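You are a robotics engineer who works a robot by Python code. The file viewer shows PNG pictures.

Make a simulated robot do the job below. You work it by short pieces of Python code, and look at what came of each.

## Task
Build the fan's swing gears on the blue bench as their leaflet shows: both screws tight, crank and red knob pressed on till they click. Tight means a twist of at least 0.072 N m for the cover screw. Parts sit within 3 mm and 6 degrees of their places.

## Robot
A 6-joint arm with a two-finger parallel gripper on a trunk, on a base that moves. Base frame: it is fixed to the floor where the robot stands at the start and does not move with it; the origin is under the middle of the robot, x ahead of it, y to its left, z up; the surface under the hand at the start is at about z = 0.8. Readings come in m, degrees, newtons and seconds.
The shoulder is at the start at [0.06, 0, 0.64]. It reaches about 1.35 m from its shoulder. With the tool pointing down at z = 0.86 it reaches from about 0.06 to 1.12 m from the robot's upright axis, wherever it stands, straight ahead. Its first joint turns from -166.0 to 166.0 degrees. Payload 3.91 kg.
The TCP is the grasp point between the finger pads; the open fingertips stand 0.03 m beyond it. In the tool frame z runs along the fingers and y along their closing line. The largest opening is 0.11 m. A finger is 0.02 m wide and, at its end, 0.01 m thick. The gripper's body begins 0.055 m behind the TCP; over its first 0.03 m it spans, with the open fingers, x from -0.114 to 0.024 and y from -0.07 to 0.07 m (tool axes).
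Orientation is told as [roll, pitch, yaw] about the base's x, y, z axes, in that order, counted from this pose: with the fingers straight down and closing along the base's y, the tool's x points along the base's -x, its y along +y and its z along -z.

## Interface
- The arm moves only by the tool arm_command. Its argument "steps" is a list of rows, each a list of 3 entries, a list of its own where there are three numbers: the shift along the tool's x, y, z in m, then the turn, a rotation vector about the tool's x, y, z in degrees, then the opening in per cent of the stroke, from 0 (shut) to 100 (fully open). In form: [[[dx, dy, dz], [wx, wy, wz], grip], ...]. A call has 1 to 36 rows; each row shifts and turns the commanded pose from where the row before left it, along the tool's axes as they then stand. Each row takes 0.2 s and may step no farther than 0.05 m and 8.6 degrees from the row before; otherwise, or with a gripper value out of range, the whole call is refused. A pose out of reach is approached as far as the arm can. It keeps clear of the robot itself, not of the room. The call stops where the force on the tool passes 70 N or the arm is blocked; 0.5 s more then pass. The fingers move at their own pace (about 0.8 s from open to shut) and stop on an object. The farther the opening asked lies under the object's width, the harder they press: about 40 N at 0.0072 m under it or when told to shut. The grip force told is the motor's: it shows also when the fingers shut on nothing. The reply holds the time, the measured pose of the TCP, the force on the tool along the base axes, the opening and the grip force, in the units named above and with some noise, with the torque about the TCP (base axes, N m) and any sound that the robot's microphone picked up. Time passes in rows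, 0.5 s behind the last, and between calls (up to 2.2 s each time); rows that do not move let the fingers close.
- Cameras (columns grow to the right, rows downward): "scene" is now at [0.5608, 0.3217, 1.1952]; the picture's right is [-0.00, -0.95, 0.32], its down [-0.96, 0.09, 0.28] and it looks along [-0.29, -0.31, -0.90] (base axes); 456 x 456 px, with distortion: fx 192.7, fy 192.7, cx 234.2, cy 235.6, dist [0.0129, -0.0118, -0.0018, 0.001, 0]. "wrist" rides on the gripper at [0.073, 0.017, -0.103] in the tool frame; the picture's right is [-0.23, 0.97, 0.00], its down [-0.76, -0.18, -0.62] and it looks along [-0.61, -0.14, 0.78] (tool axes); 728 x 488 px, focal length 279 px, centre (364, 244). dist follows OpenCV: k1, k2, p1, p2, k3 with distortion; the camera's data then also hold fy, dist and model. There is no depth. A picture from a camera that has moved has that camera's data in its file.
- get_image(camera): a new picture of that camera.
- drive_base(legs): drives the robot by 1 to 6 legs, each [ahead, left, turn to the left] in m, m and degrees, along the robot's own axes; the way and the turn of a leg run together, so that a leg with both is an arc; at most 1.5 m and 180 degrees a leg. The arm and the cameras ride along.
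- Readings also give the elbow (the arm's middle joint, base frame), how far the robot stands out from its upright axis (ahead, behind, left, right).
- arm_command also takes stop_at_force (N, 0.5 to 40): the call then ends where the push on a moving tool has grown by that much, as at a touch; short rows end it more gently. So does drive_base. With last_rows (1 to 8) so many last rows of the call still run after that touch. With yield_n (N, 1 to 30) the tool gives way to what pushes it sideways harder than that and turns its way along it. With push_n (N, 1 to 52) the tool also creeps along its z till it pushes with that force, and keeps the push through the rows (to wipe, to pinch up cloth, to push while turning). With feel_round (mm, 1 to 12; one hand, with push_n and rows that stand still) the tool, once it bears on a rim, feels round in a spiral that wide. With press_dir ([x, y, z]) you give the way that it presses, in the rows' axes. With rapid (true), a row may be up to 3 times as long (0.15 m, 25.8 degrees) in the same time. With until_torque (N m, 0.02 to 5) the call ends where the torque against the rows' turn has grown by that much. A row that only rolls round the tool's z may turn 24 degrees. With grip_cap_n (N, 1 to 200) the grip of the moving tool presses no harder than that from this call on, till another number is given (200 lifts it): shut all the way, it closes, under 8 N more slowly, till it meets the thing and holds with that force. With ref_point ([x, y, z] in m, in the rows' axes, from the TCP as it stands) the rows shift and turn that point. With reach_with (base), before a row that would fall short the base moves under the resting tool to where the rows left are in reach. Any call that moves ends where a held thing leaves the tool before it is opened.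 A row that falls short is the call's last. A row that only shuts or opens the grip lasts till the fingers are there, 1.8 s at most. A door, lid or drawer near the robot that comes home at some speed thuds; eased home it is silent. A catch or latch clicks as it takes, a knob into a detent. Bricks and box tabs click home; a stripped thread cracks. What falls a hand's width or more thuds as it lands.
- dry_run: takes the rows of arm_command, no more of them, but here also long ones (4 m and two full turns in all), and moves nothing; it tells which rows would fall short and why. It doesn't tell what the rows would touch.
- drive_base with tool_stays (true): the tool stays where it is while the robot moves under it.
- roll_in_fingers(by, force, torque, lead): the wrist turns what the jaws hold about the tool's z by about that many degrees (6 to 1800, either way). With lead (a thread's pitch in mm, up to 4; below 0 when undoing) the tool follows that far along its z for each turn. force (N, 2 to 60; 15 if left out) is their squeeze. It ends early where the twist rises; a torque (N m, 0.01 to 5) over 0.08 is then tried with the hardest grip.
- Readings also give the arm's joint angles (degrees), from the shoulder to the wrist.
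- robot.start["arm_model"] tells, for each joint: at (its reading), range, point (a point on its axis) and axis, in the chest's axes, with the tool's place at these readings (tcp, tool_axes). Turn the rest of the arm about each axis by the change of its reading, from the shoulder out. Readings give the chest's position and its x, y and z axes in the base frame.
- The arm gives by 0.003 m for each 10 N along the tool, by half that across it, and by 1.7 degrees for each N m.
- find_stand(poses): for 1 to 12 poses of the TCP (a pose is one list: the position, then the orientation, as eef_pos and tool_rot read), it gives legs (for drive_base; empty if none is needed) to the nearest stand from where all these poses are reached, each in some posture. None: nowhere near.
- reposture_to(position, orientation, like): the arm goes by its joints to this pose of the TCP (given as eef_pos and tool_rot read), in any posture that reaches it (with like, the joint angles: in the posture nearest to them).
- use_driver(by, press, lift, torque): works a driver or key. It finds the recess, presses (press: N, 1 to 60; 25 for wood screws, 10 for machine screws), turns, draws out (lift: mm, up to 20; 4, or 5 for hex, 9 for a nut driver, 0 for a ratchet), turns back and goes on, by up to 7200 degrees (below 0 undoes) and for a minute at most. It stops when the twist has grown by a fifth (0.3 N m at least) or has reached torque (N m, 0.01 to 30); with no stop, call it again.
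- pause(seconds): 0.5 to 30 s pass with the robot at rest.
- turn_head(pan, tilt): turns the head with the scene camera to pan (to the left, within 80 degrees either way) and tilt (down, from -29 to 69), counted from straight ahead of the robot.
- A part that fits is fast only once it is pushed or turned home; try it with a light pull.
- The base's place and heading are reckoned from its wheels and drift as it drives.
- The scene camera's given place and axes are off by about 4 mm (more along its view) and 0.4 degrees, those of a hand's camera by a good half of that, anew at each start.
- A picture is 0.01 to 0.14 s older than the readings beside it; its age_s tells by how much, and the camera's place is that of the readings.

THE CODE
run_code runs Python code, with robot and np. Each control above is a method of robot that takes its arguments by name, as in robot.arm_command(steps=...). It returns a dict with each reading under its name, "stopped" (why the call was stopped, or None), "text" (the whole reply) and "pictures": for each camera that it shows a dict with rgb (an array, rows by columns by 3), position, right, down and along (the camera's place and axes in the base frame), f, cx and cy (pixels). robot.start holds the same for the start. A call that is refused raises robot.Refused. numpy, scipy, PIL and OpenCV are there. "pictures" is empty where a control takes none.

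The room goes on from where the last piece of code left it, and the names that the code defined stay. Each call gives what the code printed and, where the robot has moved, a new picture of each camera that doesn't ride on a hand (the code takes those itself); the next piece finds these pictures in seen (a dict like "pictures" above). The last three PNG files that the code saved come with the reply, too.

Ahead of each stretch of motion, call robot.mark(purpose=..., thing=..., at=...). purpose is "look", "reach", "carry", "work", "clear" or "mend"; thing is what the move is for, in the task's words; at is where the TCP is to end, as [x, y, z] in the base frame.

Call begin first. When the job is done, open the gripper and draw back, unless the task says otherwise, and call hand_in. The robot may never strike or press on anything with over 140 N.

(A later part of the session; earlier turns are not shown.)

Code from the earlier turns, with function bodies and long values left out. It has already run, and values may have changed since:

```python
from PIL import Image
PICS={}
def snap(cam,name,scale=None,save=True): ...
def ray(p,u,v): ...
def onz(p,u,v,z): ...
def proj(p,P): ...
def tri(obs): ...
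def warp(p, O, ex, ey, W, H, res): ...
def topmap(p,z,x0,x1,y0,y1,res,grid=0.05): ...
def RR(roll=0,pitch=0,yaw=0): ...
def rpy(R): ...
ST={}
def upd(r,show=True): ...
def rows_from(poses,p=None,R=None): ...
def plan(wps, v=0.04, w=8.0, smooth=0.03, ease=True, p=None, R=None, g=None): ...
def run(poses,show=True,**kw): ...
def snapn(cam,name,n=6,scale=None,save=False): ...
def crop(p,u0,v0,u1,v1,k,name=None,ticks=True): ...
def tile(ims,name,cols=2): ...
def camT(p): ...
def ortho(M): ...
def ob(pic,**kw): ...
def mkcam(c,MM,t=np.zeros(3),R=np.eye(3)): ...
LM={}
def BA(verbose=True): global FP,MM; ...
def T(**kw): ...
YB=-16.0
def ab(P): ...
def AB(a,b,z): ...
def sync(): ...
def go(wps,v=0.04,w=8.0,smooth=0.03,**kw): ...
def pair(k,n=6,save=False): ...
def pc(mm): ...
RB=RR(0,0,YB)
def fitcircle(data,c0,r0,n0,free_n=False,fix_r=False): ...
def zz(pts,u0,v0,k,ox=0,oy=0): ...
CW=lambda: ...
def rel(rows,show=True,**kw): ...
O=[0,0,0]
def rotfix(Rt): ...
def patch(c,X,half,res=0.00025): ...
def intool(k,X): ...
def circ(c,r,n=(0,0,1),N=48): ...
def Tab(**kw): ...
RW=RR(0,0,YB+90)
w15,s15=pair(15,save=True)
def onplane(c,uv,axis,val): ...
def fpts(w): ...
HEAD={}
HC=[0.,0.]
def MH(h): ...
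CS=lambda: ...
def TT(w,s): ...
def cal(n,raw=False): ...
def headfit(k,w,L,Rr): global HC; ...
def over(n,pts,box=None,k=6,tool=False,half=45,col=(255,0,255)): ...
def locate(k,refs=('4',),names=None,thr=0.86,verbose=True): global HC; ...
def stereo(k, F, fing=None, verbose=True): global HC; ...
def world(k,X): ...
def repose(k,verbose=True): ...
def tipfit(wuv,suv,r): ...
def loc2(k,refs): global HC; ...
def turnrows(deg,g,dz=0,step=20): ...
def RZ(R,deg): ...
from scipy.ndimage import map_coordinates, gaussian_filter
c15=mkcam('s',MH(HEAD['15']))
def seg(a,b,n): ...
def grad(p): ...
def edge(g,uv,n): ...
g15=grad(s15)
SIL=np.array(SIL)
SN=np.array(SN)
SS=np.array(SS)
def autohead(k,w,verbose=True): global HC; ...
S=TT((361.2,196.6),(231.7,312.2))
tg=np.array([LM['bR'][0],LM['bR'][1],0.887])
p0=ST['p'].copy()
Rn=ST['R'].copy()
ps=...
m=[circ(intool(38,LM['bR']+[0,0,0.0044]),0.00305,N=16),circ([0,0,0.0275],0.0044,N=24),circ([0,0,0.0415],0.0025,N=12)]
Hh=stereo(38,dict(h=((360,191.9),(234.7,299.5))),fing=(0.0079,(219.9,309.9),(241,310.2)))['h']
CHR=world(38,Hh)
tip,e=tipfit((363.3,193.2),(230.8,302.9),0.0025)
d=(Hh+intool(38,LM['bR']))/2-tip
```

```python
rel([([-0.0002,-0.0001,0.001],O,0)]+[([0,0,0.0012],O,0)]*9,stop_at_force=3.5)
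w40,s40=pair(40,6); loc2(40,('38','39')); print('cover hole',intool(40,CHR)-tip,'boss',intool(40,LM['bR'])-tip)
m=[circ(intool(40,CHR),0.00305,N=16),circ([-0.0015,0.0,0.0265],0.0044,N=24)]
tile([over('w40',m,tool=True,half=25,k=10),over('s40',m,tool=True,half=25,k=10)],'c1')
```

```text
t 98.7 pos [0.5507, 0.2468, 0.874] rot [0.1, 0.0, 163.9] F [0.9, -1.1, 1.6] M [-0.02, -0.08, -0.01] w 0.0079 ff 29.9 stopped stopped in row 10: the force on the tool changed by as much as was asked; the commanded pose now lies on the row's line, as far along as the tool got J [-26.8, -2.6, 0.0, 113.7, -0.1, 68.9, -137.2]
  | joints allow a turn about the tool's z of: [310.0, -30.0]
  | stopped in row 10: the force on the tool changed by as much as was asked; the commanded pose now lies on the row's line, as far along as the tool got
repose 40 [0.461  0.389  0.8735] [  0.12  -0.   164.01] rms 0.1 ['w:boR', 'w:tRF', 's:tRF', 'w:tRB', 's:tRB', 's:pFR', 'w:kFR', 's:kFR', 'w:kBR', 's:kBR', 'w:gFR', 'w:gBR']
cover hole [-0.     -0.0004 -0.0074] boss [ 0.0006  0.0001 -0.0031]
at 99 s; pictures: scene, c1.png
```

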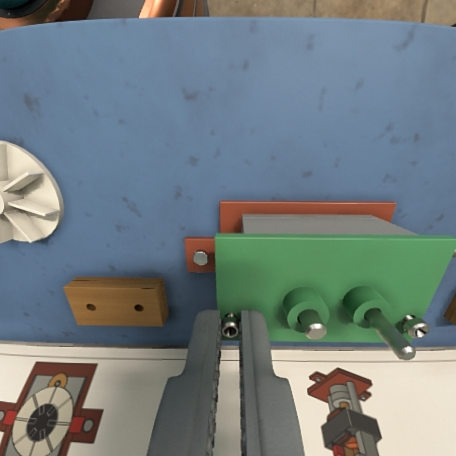

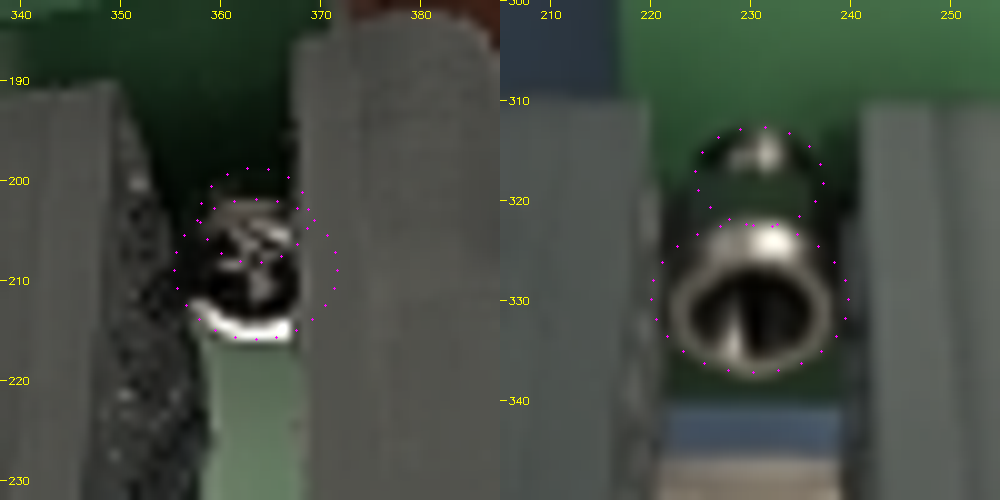

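```python
robot.mark(purpose='work',thing='second cover screw',at=[LM['bR'][0],LM['bR'][1],0.8715])
rel([([0,0,0.0003],[0,0,8],0)]+turnrows(290,0,0.0007,22),until_torque=0.1,ref_point=[-0.0015,0,0.028])
w41,s41=pair(41,6); autohead(41,ST['r']['width']); loc2(41,('38','24','4','6')); print('boss',intool(41,LM['bR']))
m=[circ([-0.0015,0.0,0.0265],0.0044,N=24)]
tile([over('w41',m,tool=True,half=25,k=10),over('s41',m,tool=True,half=25,k=10)],'c1')
```

```text
t 102.2 pos [0.5499, 0.2474, 0.8725] rot [0.0, -0.2, -134.0] F [-0.3, -0.6, 1.2] M [0.06, -0.01, -0.03] w 0.0079 ff 30.0 stopped None J [-27.0, -2.5, 0.0, 113.7, -0.1, 68.9, 161.0]
  | joints allow a turn about the tool's z of: [10.0, -330.0]
autohead 41 [ 0.36 -0.5 ]
repose 41 [0.4602 0.3904 0.873 ] [   0.03   -0.24 -133.94] rms 0.42 ['s:tRF', 's:tRB', 'w:tLF', 'w:kFR', 's:kFR', 'w:kFL', 'w:kBR']
boss [-0.0017  0.0002  0.037 ]
at 102 s; pictures: scene, c1.png
```

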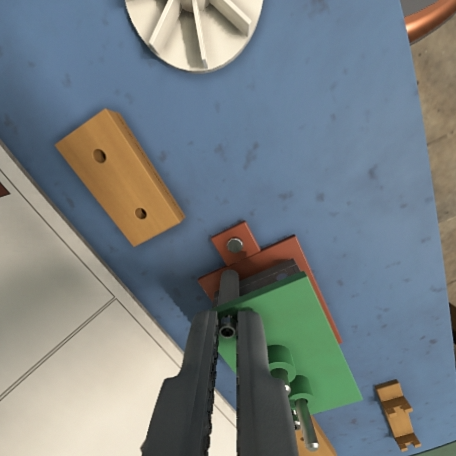

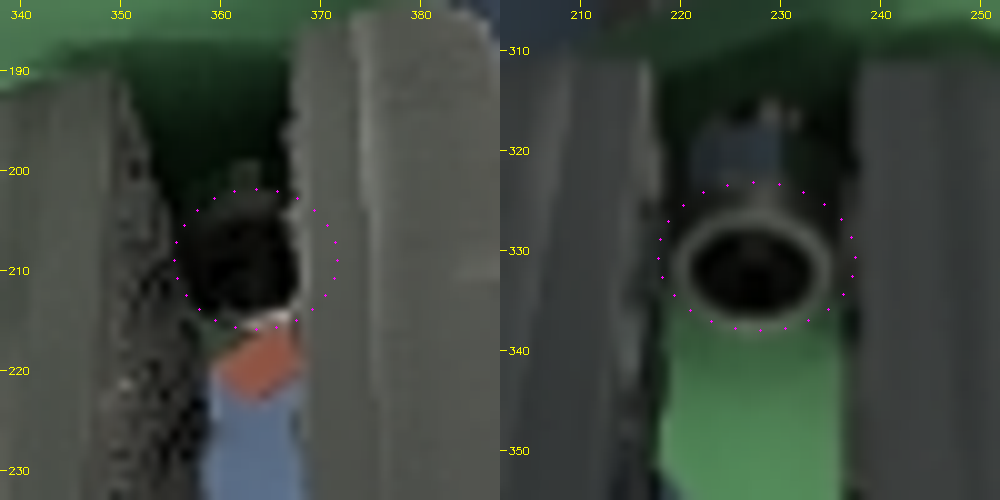

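```python
g=pc(13.5)
rel([(O,O,g),([-0.0015,0.0001,-0.0007],[0,0,-8],g)]+turnrows(-312,g,0,23))
w42,s42=pair(42,6); autohead(42,ST['r']['width']); loc2(42,('38','40','41')); print('boss',intool(42,LM['bR']))
b=intool(42,LM['bR']); m=[circ([b[0],b[1],0.027],0.0044,N=24)]
tile([over('w42',m,tool=True,half=25,k=10),over('s42',m,tool=True,half=25,k=10)],'c1')
```

```text
t 106.2 pos [0.5487, 0.2491, 0.8713] rot [0.1, -0.3, -173.7] F [0.8, -0.4, 0.1] M [-0.02, -0.07, 0.01] w 0.0141 ff 0.0 stopped None J [-27.0, -2.6, 0.0, 113.8, -0.1, 68.9, -159.3]
  | joints allow a turn about the tool's z of: [330.0, -10.0]
autohead 42 [ 0.5  -0.48]
repose 42 [0.4594 0.3895 0.8734] [   0.14   -0.28 -173.76] rms 0.33 ['s:tRF', 'w:tRB', 's:tRB', 's:pFR', 'w:kFR', 's:kFR', 'w:kBR', 's:kBR', 'w:gFR', 'w:gBR']
boss [0.0001 0.0007 0.0373]
at 106 s; pictures: scene, c1.png
```

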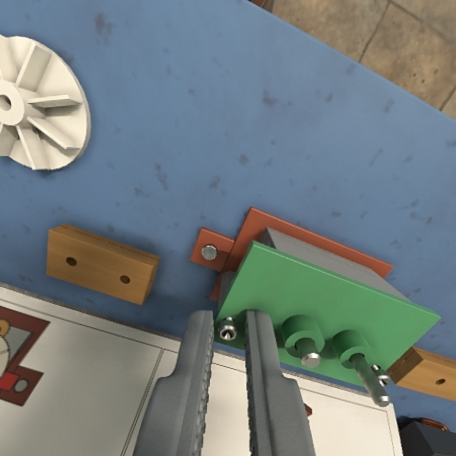

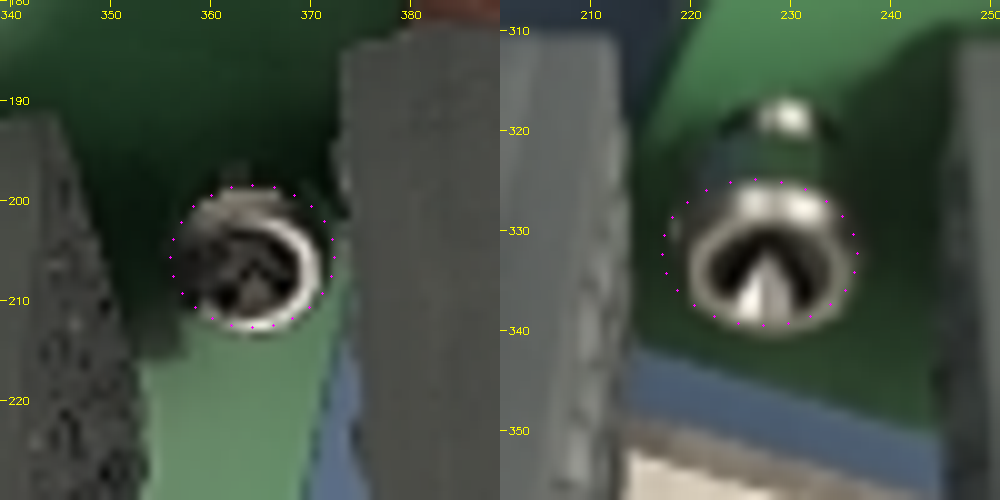

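```python
top=TT((363.5,207.3),(228,334.3)); print(top,'above boss',intool(42,LM['bR'])[2]-top[0][2],'was',0.0374-0.0257)
def stroke(dx=(0,0,0),dz=0.0008,tq=0.1,**kw):
    return rel([(list(dx),O,0),(O,O,0),([0,0,0.0002],[0,0,8],0)]+turnrows(312,0,dz-0.0002,23),until_torque=tq,**kw)
def rewind(deg=320,dz=0):
    return rel([(O,O,g),([0,0,dz],[0,0,-8],g)]+turnrows(-(deg-8),g,0,23))
r=stroke((0,0.0003,0))
if not r['stopped']:
    rewind(dz=-0.0002)
    w43,s43=pair(43,6); autohead(43,ST['r']['width']); loc2(43,('42','40')); print('boss',intool(43,LM['bR']))
    b=intool(43,LM['bR']); m=[circ([b[0],b[1],0.027],0.0044,N=24)]
    tile([over('w43',m,tool=True,half=25,k=10),over('s43',m,tool=True,half=25,k=10)],'c1')
```

```text
(array([-0.    ,  0.0003,  0.0259]), [0.0, 0.0]) above boss 0.011464473056362258 was 0.011700000000000002
t 110.3 pos [0.5483, 0.2474, 0.8726] rot [0.2, -0.4, -134.0] F [0.8, -4.0, 0.8] M [-0.09, 0.03, -0.02] w 0.0079 ff 26.8 stopped None J [-27.1, -2.6, 0.0, 113.9, -0.5, 68.9, 161.2]
  | joints allow a turn about the tool's z of: [10.0, -330.0]
t 114.3 pos [0.5485, 0.2463, 0.8715] rot [-0.1, -0.1, -173.6] F [0.6, -0.3, -0.5] M [0.0, -0.02, -0.02] w 0.014 ff 0.0 stopped None J [-26.8, -2.7, 0.0, 113.9, 0.1, 68.8, -159.7]
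  | joints allow a turn about the tool's z of: [330.0, -10.0]
autohead 43 [ 0.54 -0.46]
repose 43 [0.4597 0.3884 0.8726] [  -0.08   -0.13 -173.61] rms 0.12 ['s:tRF', 'w:tRB', 's:tRB', 's:pFR', 'w:kFR', 's:kFR', 'w:kBR', 's:kBR', 'w:gFR', 'w:gBR']
boss [ 0.0001 -0.0003  0.0366]
at 114 s; pictures: scene, c1.png
```

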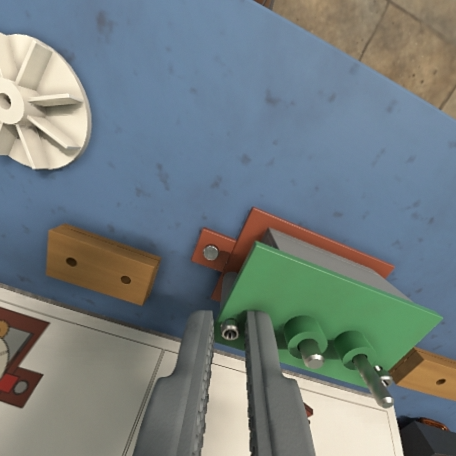

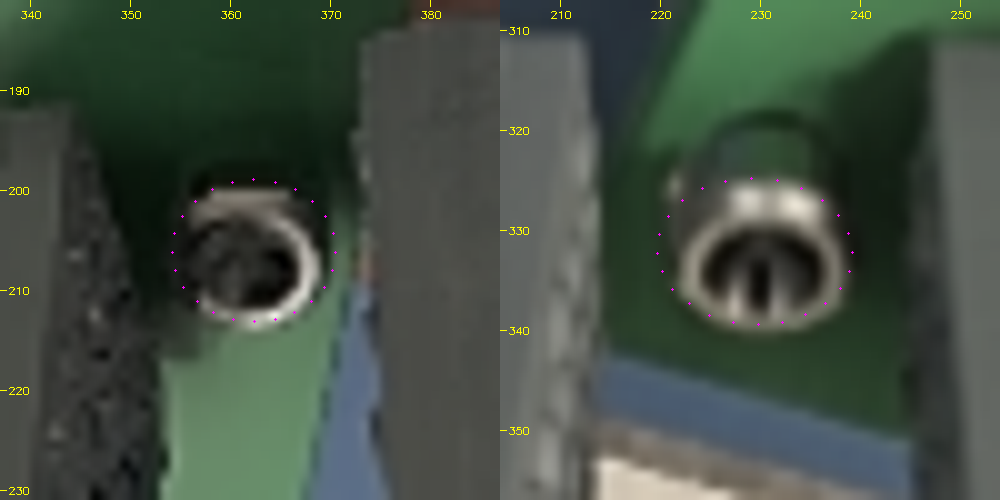

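```python
K=43
def rundown(bn,gap,refs,nmax=6):
    global K
    for i in range(nmax):
        b=intool(K,LM[bn]); clear=b[2]-0.0043-0.030
        want=max(gap+0.0002,0.0016); dz=np.clip(clear-want,-0.0008,0.0008)
        print('stroke',i,'boss',b,'fingertips over cover',round(clear,4),'gap',round(gap,4))
        r=stroke((0.6*b[0],0.6*b[1],dz),dz=0.0006,tq=0.06,grip_cap_n=14)
        if r['stopped'] or not 0.007<r['width']<0.0095: return r
        gap-=0.00071
        rewind(ST['r']['joint angles'][6]+160,dz=-0.0003)
        K+=1; pair(K,3); autohead(K,ST['r']['width'],False); loc2(K,refs)
r=rundown('bR',0.0027,('42','43'),5)
K+=1; pair(K,6); autohead(K,ST['r']['width']); loc2(K,('42','41','40','24','4')); b=intool(K,LM['bR']); print(K,b)
m=[circ([b[0],b[1],b[2]-0.0073],0.0044,N=24)]
tile([over('w%d'%K,m,tool=True,half=25,k=10),over('s%d'%K,m,tool=True,half=25,k=10)],'c1')
```

```text
stroke 0 boss [ 0.0001 -0.0003  0.0366] fingertips over cover 0.0023 gap 0.0027
t 118.7 pos [0.5475, 0.2467, 0.8728] rot [0.2, -0.1, -134.1] F [1.8, -0.9, 0.8] M [-0.03, -0.07, 0.0] w 0.0075 ff 29.5 stopped None J [-27.0, -2.7, 0.0, 113.9, -0.2, 68.7, 161.1]
  | joints allow a turn about the tool's z of: [10.0, -330.0]
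t 122.7 pos [0.5493, 0.2476, 0.875] rot [-0.1, -0.1, -172.8] F [-0.5, 1.6, 0.0] M [0.04, -0.03, -0.01] w 0.0137 ff 0.0 stopped None J [-26.9, -2.7, 0.0, 113.8, 0.1, 68.8, -160.3]
  | joints allow a turn about the tool's z of: [330.0, -10.0]
repose 44 [0.4594 0.3898 0.8741] [  -0.1    -0.1  -172.81] rms 0.13 ['s:tRF', 'w:tRB', 's:tRB', 's:pFR', 'w:kFR', 's:kFR', 'w:kBR', 's:kBR', 'w:gFR', 'w:gBR']
stroke 1 boss [-0.0002  0.0012  0.0381] fingertips over cover 0.0038 gap 0.002
t 126.6 pos [0.5488, 0.2471, 0.8735] rot [0.0, 0.1, -133.0] F [1.2, 3.2, 0.4] M [0.05, -0.05, -0.01] w 0.0076 ff 28.1 stopped None J [-26.9, -2.8, 0.0, 113.9, -0.1, 68.6, 159.9]
  | joints allow a turn about the tool's z of: [10.0, -330.0]
t 130.7 pos [0.549, 0.2466, 0.8734] rot [0.4, -0.2, -172.8] F [-0.3, -0.5, 0.7] M [0.0, 0.01, -0.03] w 0.0136 ff 0.0 stopped None J [-27.0, -2.7, 0.0, 113.8, -0.3, 68.9, -160.0]
  | joints allow a turn about the tool's z of: [330.0, -10.0]
repose 45 [0.4599 0.3888 0.8734] [   0.4    -0.2  -172.92] rms 0.15 ['s:tRF', 'w:tRB', 's:tRB', 's:pFR', 'w:kFR', 's:kFR', 'w:kBR', 's:kBR', 'w:gFR', 'w:gBR']
stroke 2 boss [-0.0001 -0.0003  0.0374] fingertips over cover 0.0031 gap 0.0013
t 136.0 pos [0.5477, 0.2474, 0.8719] rot [-0.3, -0.1, -90.3] F [0.0, 1.2, 1.2] M [-0.03, 0.03, 0.02] w 0.0073 ff 29.6 stopped stopped in row 16: the torque grew by the amount asked; the commanded pose is now the measured one J [-26.9, -2.6, 0.0, 113.9, -0.1, 68.9, 117.3]
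  | joints allow a turn about the tool's z of: [50.0, -290.0]
  | stopped in row 16: the torque grew by the amount asked; the commanded pose is now the measured one
autohead 46 [-0.24 -0.4 ]
repose 46 [0.4605 0.389  0.873 ] [ -0.26   0.09 -90.29] rms 0.28 ['s:tRF', 's:tRB', 's:kFR', 's:kBR', 's:gBR']
46 [-0.0002 -0.0007  0.037 ]
at 136 s; pictures: scene, c1.png
```

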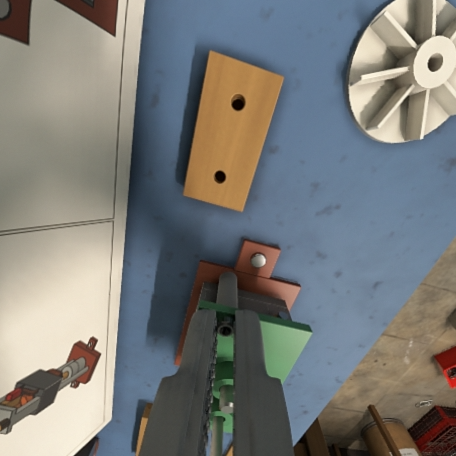

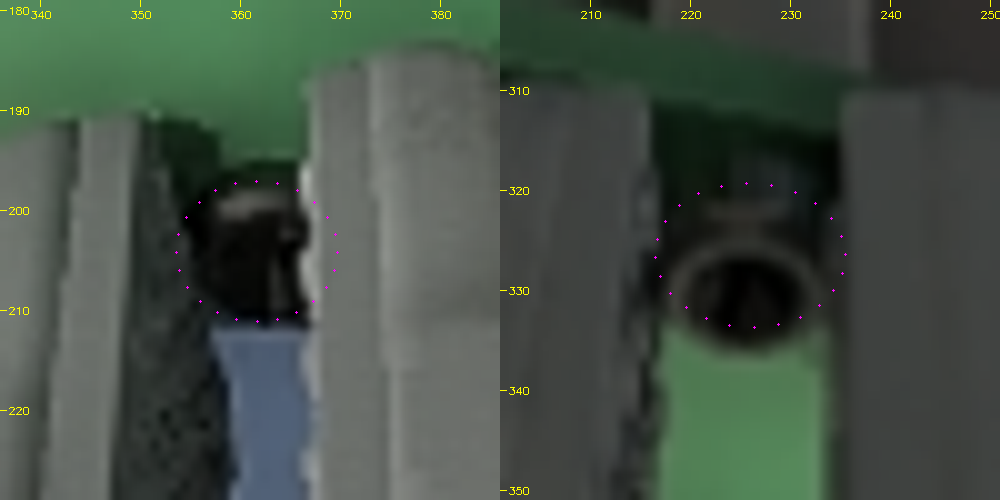

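```python
t=stereo(46,dict(t=((362.3,205.7),(225.7,330.2))),fing=(0.0073,(215.8,310),(235.4,310.2)))['t']; repose(46); print(t,intool(46,LM['bR'])-t)
ims=[]
for k in (42,43,44,45):
    b=intool(k,LM['bR']); ims.append(over('s%d'%k,[circ([b[0],b[1],b[2]-0.0043],0.0044,N=24)],tool=True,box=(210,305,250,345),k=9))
for k in (42,43,44,45):
    b=intool(k,LM['bR']); ims.append(over('w%d'%k,[circ([b[0],b[1],b[2]-0.0043],0.0044,N=24)],tool=True,box=(342,185,382,225),k=9))
tile(ims,'c1',4)
```

```text
head [-0.03 -0.4 ] gaps [0.0001]
repose 46 [0.4598 0.3889 0.8729] [ -0.28   0.02 -90.29] rms 0.28 ['s:tRF', 's:tRB', 's:kFR', 's:kBR', 's:gBR']
[-0.     -0.0002  0.0277] [-0.0002  0.0002  0.0091]
at 136 s; pictures: c1.png
```

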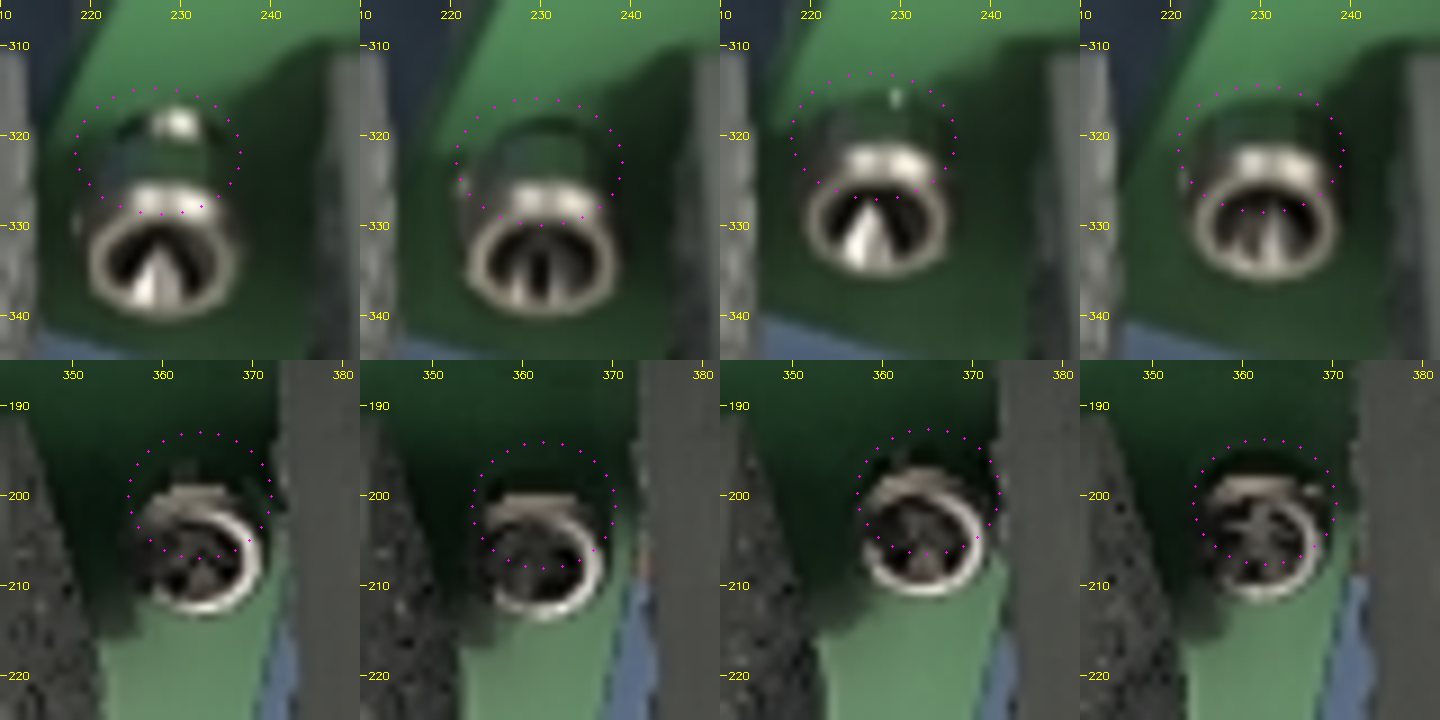

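```python
r=rel(turnrows(24,0,0.0,4),until_torque=0.12,grip_cap_n=200)
```

```text
t 138.8 pos [0.5477, 0.2477, 0.8719] rot [-0.1, -0.2, -114.2] F [-1.2, -0.6, 0.1] M [-0.01, 0.03, 0.07] w 0.0074 ff 30.6 stopped None J [-26.9, -2.6, 0.0, 113.9, -0.1, 68.8, 141.2]
  | joints allow a turn about the tool's z of: [30.0, -310.0]
at 139 s; pictures: scene
```

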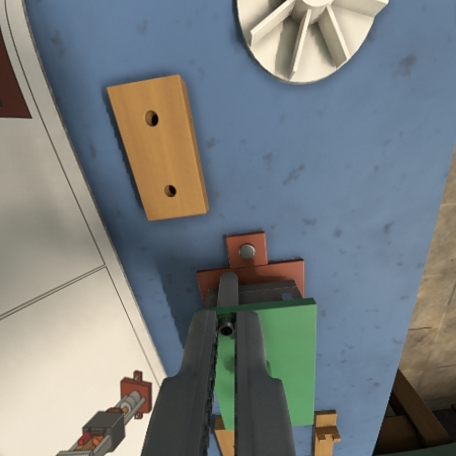

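```python
K=47; pair(K,10)
def gam(im,gm=0.5): return (255*(im/255.)**gm).astype(np.uint8)
tile([gam(crop(PICS['s46'],208,310,244,346,10)),gam(crop(PICS['s47'],208,310,244,346,10)),gam(crop(PICS['w46'],344,186,380,222,10)),gam(crop(PICS['w47'],344,186,380,222,10))],'c1',4)
```

```text
at 139 s; pictures: c1.png
```

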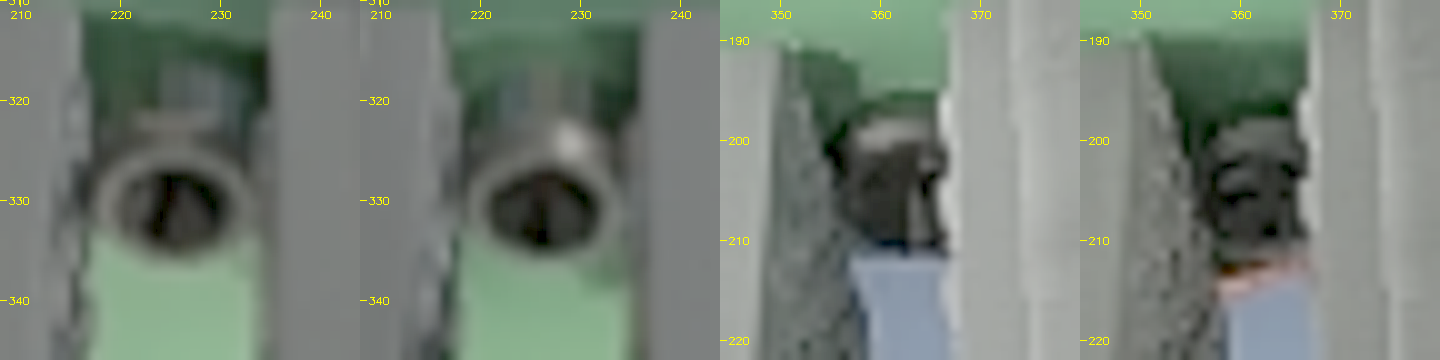

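```python
rel([(O,O,g),([0,0,0.0011],[0,0,-8],g)]+turnrows(-42,g,0,22))
K=48; pair(K,6); autohead(K,ST['r']['width']); loc2(K,('46','41')); b=intool(K,LM['bR']); print(b)
rel([([0,0.6*b[1],0],O,0),(O,O,0)],grip_cap_n=200)
pair(49,8)
r=rel(turnrows(32,0,0.0,4),until_torque=0.11)
K=50; pair(K,8)
tile([gam(crop(PICS['s%d'%k],208,310,244,346,10)) for k in(48,49,50)]+[gam(crop(PICS['w%d'%k],344,186,380,222,10)) for k in(48,49,50)],'c1',3)
```

```text
t 140.4 pos [0.5488, 0.2474, 0.8702] rot [-0.3, -0.1, -64.3] F [0.4, 0.0, 0.5] M [0.01, -0.01, 0.0] w 0.0137 ff 0.1 stopped None J [-26.9, -2.6, 0.0, 113.9, 0.0, 68.8, 91.2]
  | joints allow a turn about the tool's z of: [80.0, -260.0]
autohead 48 [-0.3 -0.3]
repose 48 [0.4597 0.3904 0.8717] [ -0.28  -0.05 -64.19] rms 0.19 ['s:tRF', 's:tRB', 's:kFR', 's:kBR']
[-0.0012 -0.001   0.0357]
t 141.2 pos [0.5485, 0.2473, 0.8702] rot [-0.2, 0.0, -64.3] F [0.7, 3.0, 1.4] M [0.09, -0.03, -0.02] w 0.0076 ff 40.1 stopped None J [-26.9, -2.6, 0.0, 114.0, 0.1, 68.8, 91.1]
  | joints allow a turn about the tool's z of: [80.0, -260.0]
t 142.1 pos [0.5485, 0.2474, 0.8702] rot [-0.2, 0.1, -66.9] F [-0.7, -0.4, 1.1] M [-0.05, -0.02, -0.07] w 0.0075 ff 40.1 stopped stopped in row 3: the torque grew by the amount asked; the commanded pose is now the measured one J [-26.9, -2.6, 0.0, 114.0, 0.0, 68.7, 93.8]
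  | joints allow a turn about the tool's z of: [80.0, -260.0]
  | stopped in row 3: the torque grew by the amount asked; the commanded pose is now the measured one
at 142 s; pictures: scene, c1.png
```

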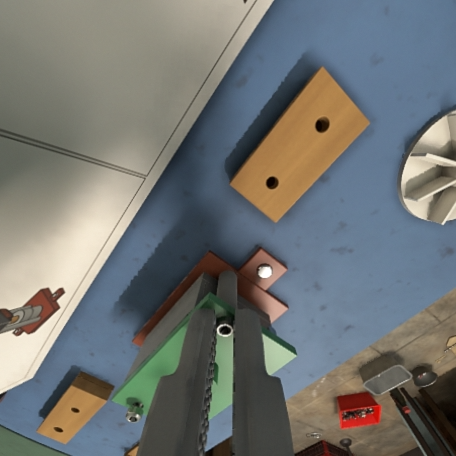

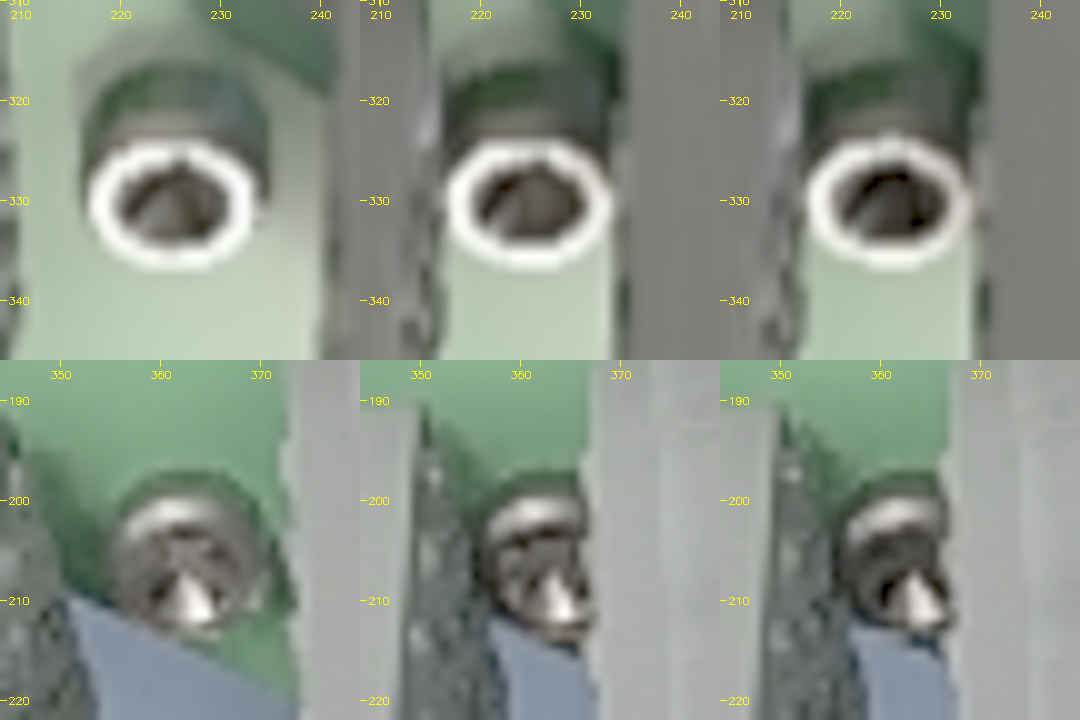

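```python
def nudge(deg):
    r=rel([(O,[0,0,deg/2],0),(O,[0,0,deg/2],0)],show=False); print('J7',r['joint angles'][6],'F',r['force'],'M',r['moment'],'w',r['width'],[l for l in r['text'].split('\n') if 'ound' in l or 'heard' in l]); return r['moment'][2]
ms=[]
for i in range(5):
    ms.append(nudge(4))
    if ms[-1]>=0.15 or (len(ms)>1 and np.mean(ms[-2:])>=0.12): break
K=51; pair(K,8)
tile([gam(crop(PICS['s%d'%k],208,310,244,346,10)) for k in(50,51)]+[gam(crop(PICS['w%d'%k],344,186,380,222,10)) for k in(50,51)],'c1',4)
```

```text
J7 97.2 F [-0.1, -1.7, 1.2] M [-0.01, -0.04, 0.12] w 0.0074 []
J7 101.3 F [-0.9, 1.8, 0.9] M [0.02, -0.01, 0.06] w 0.0074 []
J7 105.0 F [0.4, 1.2, 0.9] M [0.06, -0.02, 0.08] w 0.0077 []
J7 108.8 F [-0.3, 2.0, 1.9] M [0.03, -0.04, 0.06] w 0.0077 []
J7 113.2 F [-1.5, -1.6, 0.9] M [-0.04, -0.02, 0.02] w 0.0077 []
at 146 s; pictures: scene, c1.png
```

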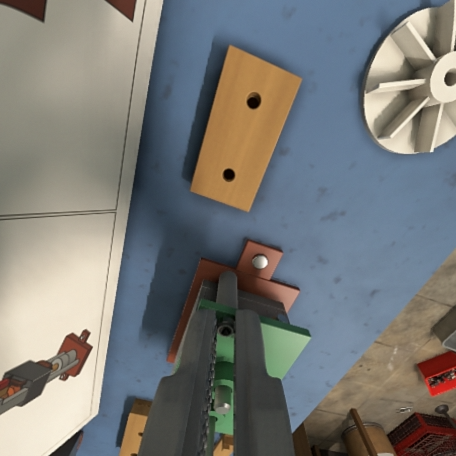

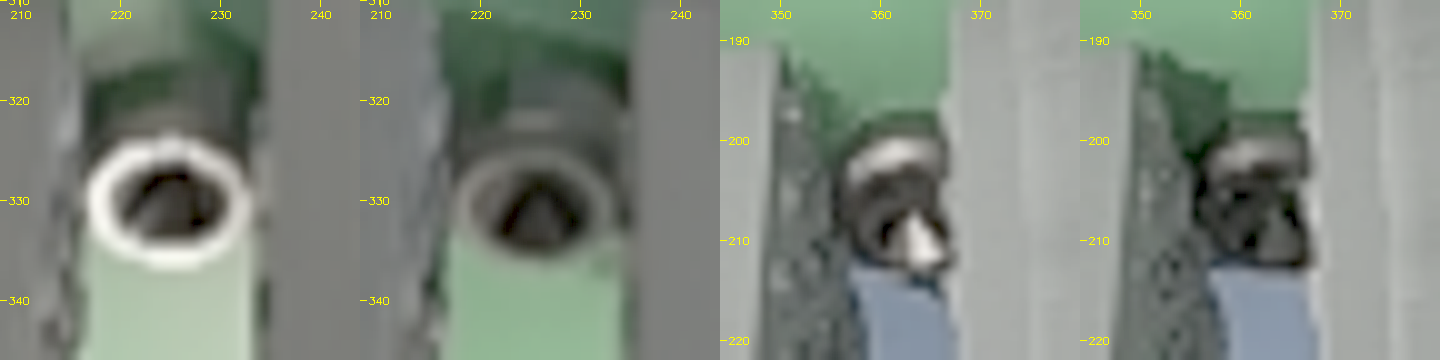

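```python
p0=ST['p'].copy(); sync(); Rn=ST['R'].copy()
robot.mark(purpose='clear',thing='second cover screw',at=(p0+[0,0,0.035]).tolist())
run([(p0,Rn,pc(16)),(p0+[0,0,0.003],Rn,pc(16)),(p0+[0,0,0.016],Rn,pc(18)),(p0+[0,0,0.036],Rn,pc(24))])
pair(52,6); autohead(52,ST['r']['width'])
robot.mark(purpose='reach',thing='screwdriver',at=AB(0.379,0.055,0.836).tolist())
y0=rpy(ST['R'])[2]
go([(AB(0.44,0.35,0.925),RR(0,0,y0+25),pc(35)),(AB(0.385,0.15,0.935),RR(0,0,55),pc(58)),(AB(0.379,0.06,0.92),RW,pc(58)),(AB(0.379,0.055,0.885),RW,pc(58))],v=0.035,w=16,smooth=0.03,rapid=True)
w53,s53=pair(53,6); autohead(53,ST['r']['width'])
Image.fromarray(np.hstack([crop(w53,180,0,500,330,3),crop(s53,140,110,340,440,3)])).save('c1.png')
```

```text
t 147.6 pos [0.5487, 0.2476, 0.9074] rot [-0.4, 0.1, -86.4] F [-0.4, 0.2, -0.4] M [-0.01, 0.0, -0.01] w 0.0238 ff 0.1 stopped None J [-26.8, -3.5, 0.0, 111.0, 0.2, 72.7, 113.2]
  | joints allow a turn about the tool's z of: [60.0, -280.0]
autohead 52 [-0.22 -0.42]
t 151.5 pos [0.3794, -0.0529, 0.8837] rot [-0.2, 0.0, 73.9] F [0.3, -0.1, 0.2] M [0.0, 0.01, -0.01] w 0.0589 ff 0.1 stopped None J [9.3, -25.9, 0.0, 131.6, 0.0, 74.0, -83.2]
  | joints allow a turn about the tool's z of: [250.0, -90.0]
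autohead 53 [0.62 0.18]
at 151 s; pictures: scene, c1.png
```

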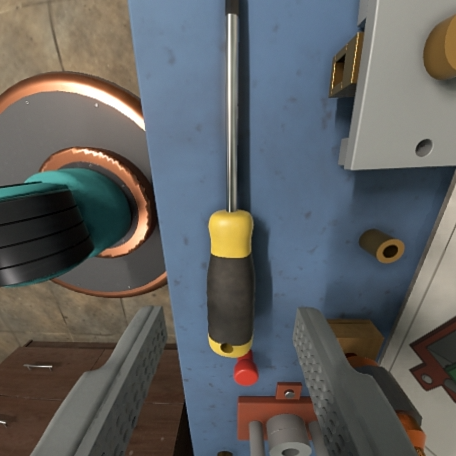

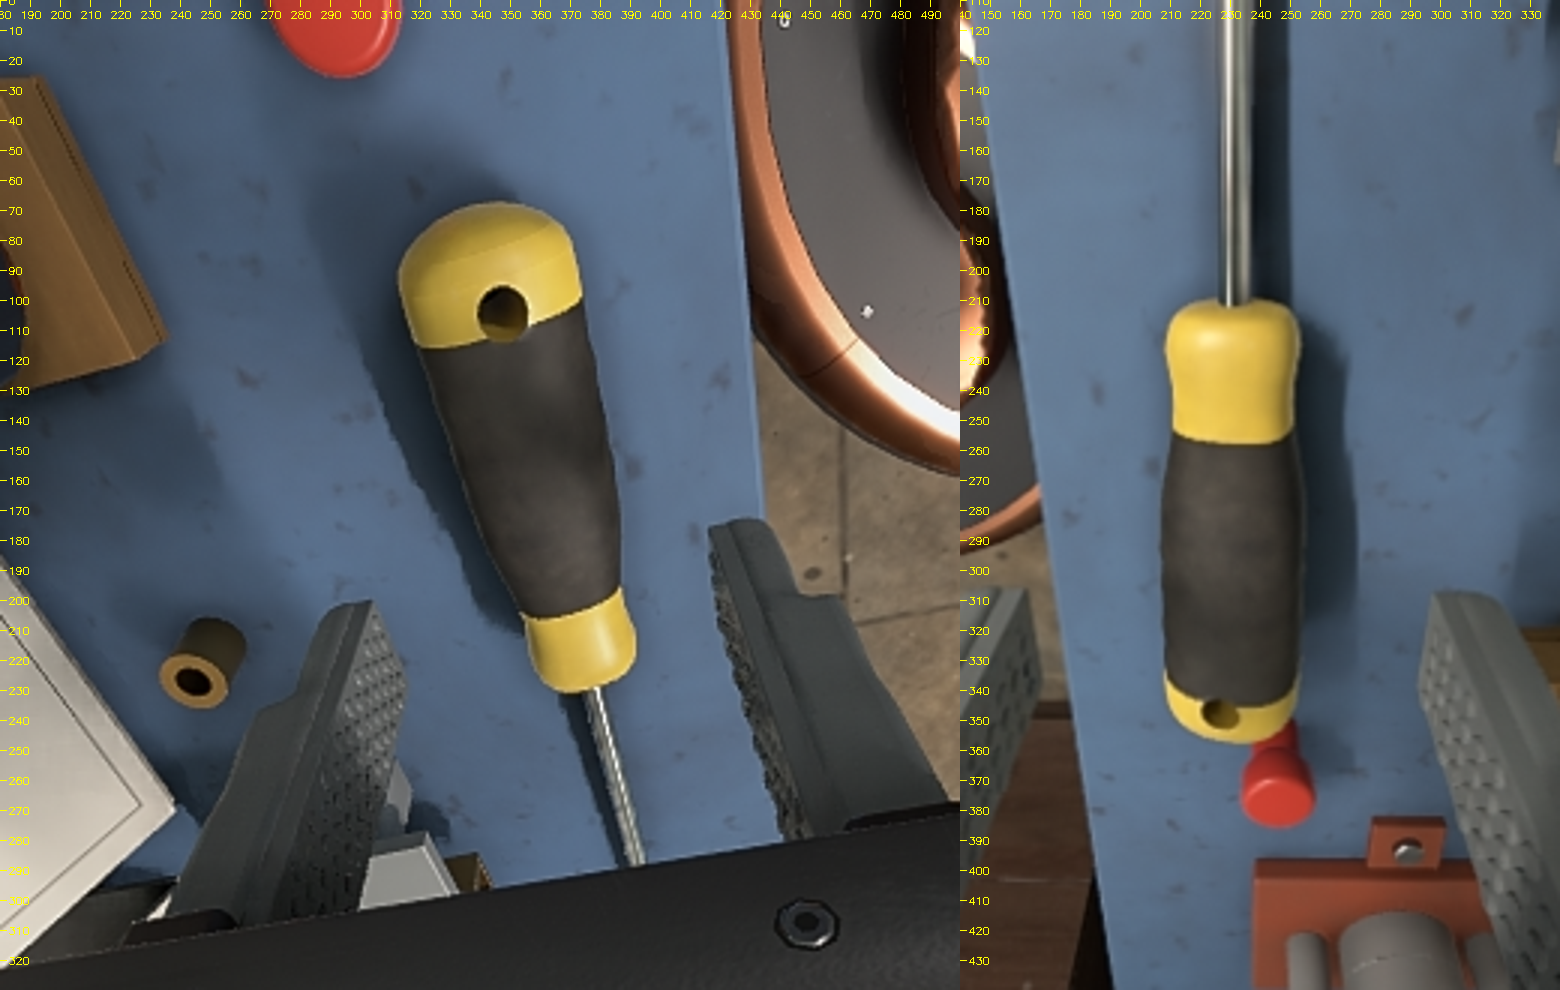

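```python
D=stereo(53,dict(hole=((347.3,104.3),(226.7,347.8)),necktop=((370.5,204.3),(230.7,258)),nL=((386.8,195.5),(210.8,254.5)),nR=((354.3,204),(251,254.7)),rL=((373.7,99),(208,333)),rR=((318.5,114),(253,335)),bush=((244.5,227),(390.5,251))),fing=(0.0589,(162.8,306),(297.3,307.2)))
for n in D: print(n,D[n],ab(world(53,D[n])))
print('tip',Tab(w4=(66,126),s37=(100.5,394.5),w0=(175.5,94)),Tab(s4=(443,301.5),s20=(239,396.5),w4=(66,126)))
print('black start',Tab(w4=(43.5,132.5),s53=(232,13),s37=(104,411)))
print('bench edge',[ab(onz(cal('s53'),*uv,0.8005)) for uv in[(130,0),(166,280),(191,440)]],[ab(onz(cal('w53'),*uv,0.8005)) for uv in[(421.5,0),(435,170)]])
zc=(D['nL'][2]+D['nR'][2])/2
for uv in [(209,218),(211,243),(207,285),(207.5,320),(210,345)]:
    print('side',ab(world(53,onplane(CS(),uv,2,zc))))
print('rear',ab(world(53,onplane(CW(),(340,68),2,zc))),'front',ab(world(53,onplane(CS(),(231,209),2,zc))),'shaft dia',onplane(CS(),(226,130),2,zc)-onplane(CS(),(237.5,130),2,zc))
print('knob',Tab(s53=(245.8,375.5),w3=(405,65.5)))
print('bracket hole',Tab(s53=(424,147.5),w4=(40.5,242)))
RH=RR(0,-90,YB)
for b in (0.35,0.40,0.513):
    ps=[(AB(0.38,b,0.9),RW,50),(AB(0.38,b,0.84),RB,50),(AB(0.36,b,0.84),RR(0,-45,YB),50),(AB(0.335,b,0.817),RH,50),(AB(0.335,b,0.95),RH,50),(AB(0.40,b,1.0),RR(0,-45,YB),50),(AB(0.46,0.39,1.04),RB,50)]
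    sync(); print(b,robot.dry_run(steps=rows_from(ps))['text'])
```

```text
head [0.61 0.12] gaps [0.0002, 0.0002, 0.0001, 0.0005, 0.0002, 0.0, 0.0003]
hole [0.0454 0.0028 0.0523] [0.3766 0.0083 0.8314]
necktop [-0.0183  0.0006  0.0591] [0.3789 0.072  0.8246]
nL [-0.0174  0.0125  0.0647] [0.3671 0.0711 0.819 ]
nR [-0.0182 -0.011   0.0638] [0.3905 0.0719 0.82  ]
rL [0.0429 0.0163 0.0614] [0.3631 0.0109 0.8222]
rR [ 0.0428 -0.0148  0.0605] [0.3943 0.0109 0.8233]
bush [-0.0199 -0.0948  0.0669] [0.4743 0.0735 0.8171]
tip (array([0.3802, 0.1998, 0.8052]), [0.0007, 0.0004, 0.0007]) (array([0.3818, 0.2019, 0.807 ]), [0.0005, 0.0017, 0.0012])
black start (array([0.3799, 0.183 , 0.8082]), [0.0008, 0.0005, 0.0005])
bench edge [array([0.3322, 0.1925, 0.8005]), array([0.3295, 0.0395, 0.8005]), array([ 0.3292, -0.1912,  0.8005])] [array([ 0.3308, -0.0234,  0.8005]), array([0.3312, 0.0693, 0.8005])]
side [0.367  0.0941 0.8194]
side [0.3675 0.0789 0.8194]
side [0.3637 0.0494 0.8194]
side [0.3625 0.02   0.8194]
side [ 0.3632 -0.0044  0.8194]
rear [ 0.3771 -0.0066  0.8195] front [0.3792 0.0992 0.8195] shaft dia [0.     0.0054 0.    ]
knob (array([ 0.3912, -0.0373,  0.8204]), [0.0006, 0.0006])
bracket hole (array([0.4548, 0.1287, 0.8389]), [0.0003, 0.0003])
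0.35 would fall short: row 4, 5 (row 4: joint 3 at its end (1 is at the shoulder); short by 0.011 m and 14.0 degrees; another posture of the arm reaches the last pose; with reach_with the robot looks for a place from which the rows are in reach)
0.4 every row is in reach
0.513 every row is in reach
at 151 s; pictures: scene
```

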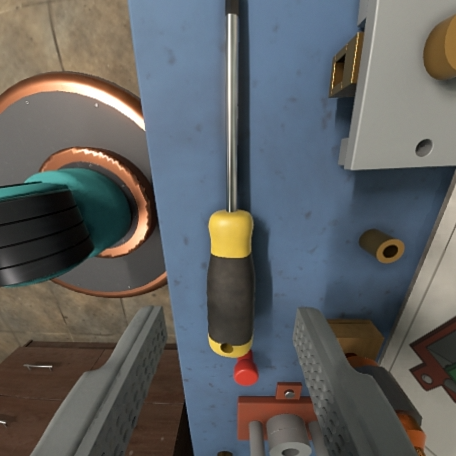

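```python
DRV0=ST['p']+AB(-0.0006,-0.002,0); DRV0[2]=0.8365
go([(DRV0,None,pc(46))],v=0.02)
rel([(O,O,0)],grip_cap_n=200); DRV0=ST['p'].copy(); DRVR=ST['R'].copy()
assert 0.027<ST['r']['width']<0.034
pair(54,3); autohead(54,ST['r']['width'])
DRV1=AB(0.364,0.518,DRV0[2])
robot.mark(purpose='carry',thing='screwdriver',at=DRV1.tolist())
sync(); ps=[(DRV0+[0,0,0.008],DRVR,0)]
ps+=plan([(DRV0+AB(-0.005,0.01,0.055),DRVR,0),(AB(0.365,0.17,0.92),RZ(DRVR,18),0),(DRV1+AB(0,-0.01,0.08),RZ(DRVR,88),0),(DRV1+[0,0,0.04],RZ(DRVR,90),0),(DRV1+[0,0,0.012],RZ(DRVR,90),0)],v=0.04,w=8.3,smooth=0.025,p=ps[-1][0],R=DRVR)
run(ps)
w55,s55=pair(55,4); autohead(55,ST['r']['width'])
Image.fromarray(np.hstack([crop(PICS['s54'],120,0,340,456,2),crop(s55,120,0,340,456,2),crop(w55,220,0,520,456,2)])).save('c1.png')
```

```text
t 152.6 pos [0.3782, -0.0542, 0.8367] rot [-0.1, 0.1, 73.9] F [-0.1, 0.5, -0.9] M [0.01, 0.01, -0.02] w 0.0476 ff 0.1 stopped None J [9.6, -24.7, 0.0, 136.0, -0.1, 68.6, -83.5]
  | joints allow a turn about the tool's z of: [250.0, -80.0]
t 153.7 pos [0.3779, -0.0538, 0.837] rot [-0.1, 0.1, 73.9] F [-0.8, -0.4, 0.4] M [0.02, -0.02, -0.02] w 0.0324 ff 39.8 stopped None J [9.5, -24.7, 0.0, 136.0, -0.1, 68.6, -83.3]
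  | mean force: [0.22, 0.01, 0.06]
  | joints allow a turn about the tool's z of: [250.0, -80.0]
autohead 54 [0.58 0.14]
t 157.6 pos [0.4893, 0.3982, 0.8482] rot [0.2, -0.2, -16.0] F [-0.9, 0.0, -1.6] M [0.01, 0.01, 0.01] w 0.0321 ff 39.7 stopped None J [-42.9, 1.5, 0.0, 111.9, -0.1, 66.1, 58.9]
  | joints allow a turn about the tool's z of: [110.0, -230.0]
autohead 55 [-0.2   0.06]
at 158 s; pictures: scene, c1.png
```

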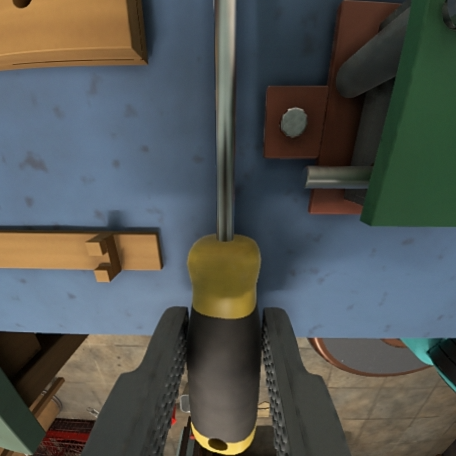

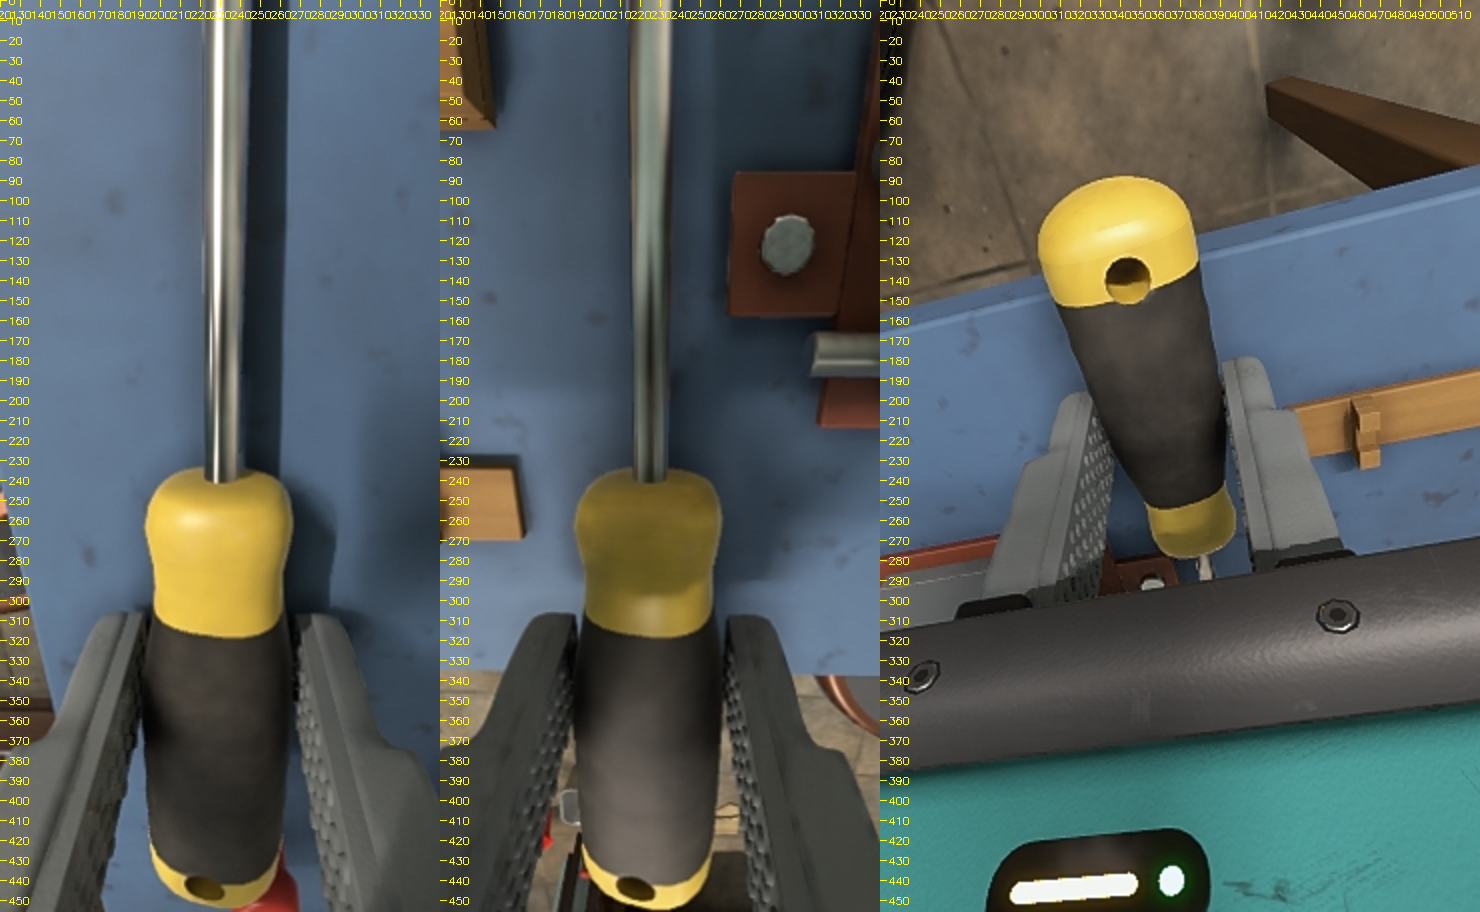

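```python
rel([([0,0,0.004],O,0),([0,0,0.004],O,0),([0,0,0.002],O,0),([0,0,0.0015],O,0),([0,0,0.001],O,0)],stop_at_force=2.5)
DRV1=ST['p'].copy(); DRV1R=ST['R'].copy(); print(ab(DRV1))
robot.mark(purpose='reach',thing='screwdriver',at=AB(0.321,0.518,0.816).tolist())
F0=DRV1+DRV1R[:,2]*0.03; bb=ab(F0)[1]
def swing(F0,F1,th0,th1,g,n=12):
    out=[]; wt=np.ones(n); wt[0]=wt[-1]=0.55
    for t in np.cumsum(wt)/wt.sum():
        th=th0+(th1-th0)*t; R=RR(0,-th,YB); F=F0+(F1-F0)*t; F[2]+=0.004*np.sin(np.pi*t)
        out.append((F-0.03*R[:,2],R,g))
    return out
F1=F0+AB(-0.013,0,0); F1[2]=F0[2]+0.0075
sync(); ps=[(DRV1,DRV1R,pc(34)),(DRV1,DRV1R,pc(46)),(DRV1+[0,0,0.001],DRV1R,pc(46))]+swing(F0+[0,0,0.001],F1,0,86.9,pc(46),13)
d=robot.dry_run(steps=rows_from(ps))['text']; print(d)
if d.startswith('every'):
    run(ps); w56,s56=pair(56,6); autohead(56,ST['r']['width'])
    Image.fromarray(np.hstack([crop(w56,280,90,450,290,5),crop(s56,140,200,310,400,5)])).save('c1.png')
```

```text
t 159.6 pos [0.4907, 0.3979, 0.8362] rot [0.2, -0.2, -15.9] F [-0.2, 0.4, -0.5] M [0.03, 0.02, 0.01] w 0.0321 ff 39.6 stopped None J [-42.8, 2.0, 0.0, 112.7, 0.0, 64.9, 58.7]
  | joints allow a turn about the tool's z of: [110.0, -230.0]
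[0.362  0.5177 0.8362]
every row is in reach
t 163.3 pos [0.4522, 0.411, 0.8173] rot [-3.8, -87.0, -12.3] F [0.3, 0.7, 0.3] M [-0.02, -0.02, -0.03] w 0.0465 ff 0.1 stopped None J [-67.5, 7.3, 0.0, 133.2, -93.1, 83.7, 140.5]
  | joints allow a turn about the tool's z of: [30.0, -310.0]
autohead 56 [-0.18  0.48]
at 163 s; pictures: scene, c1.png
```

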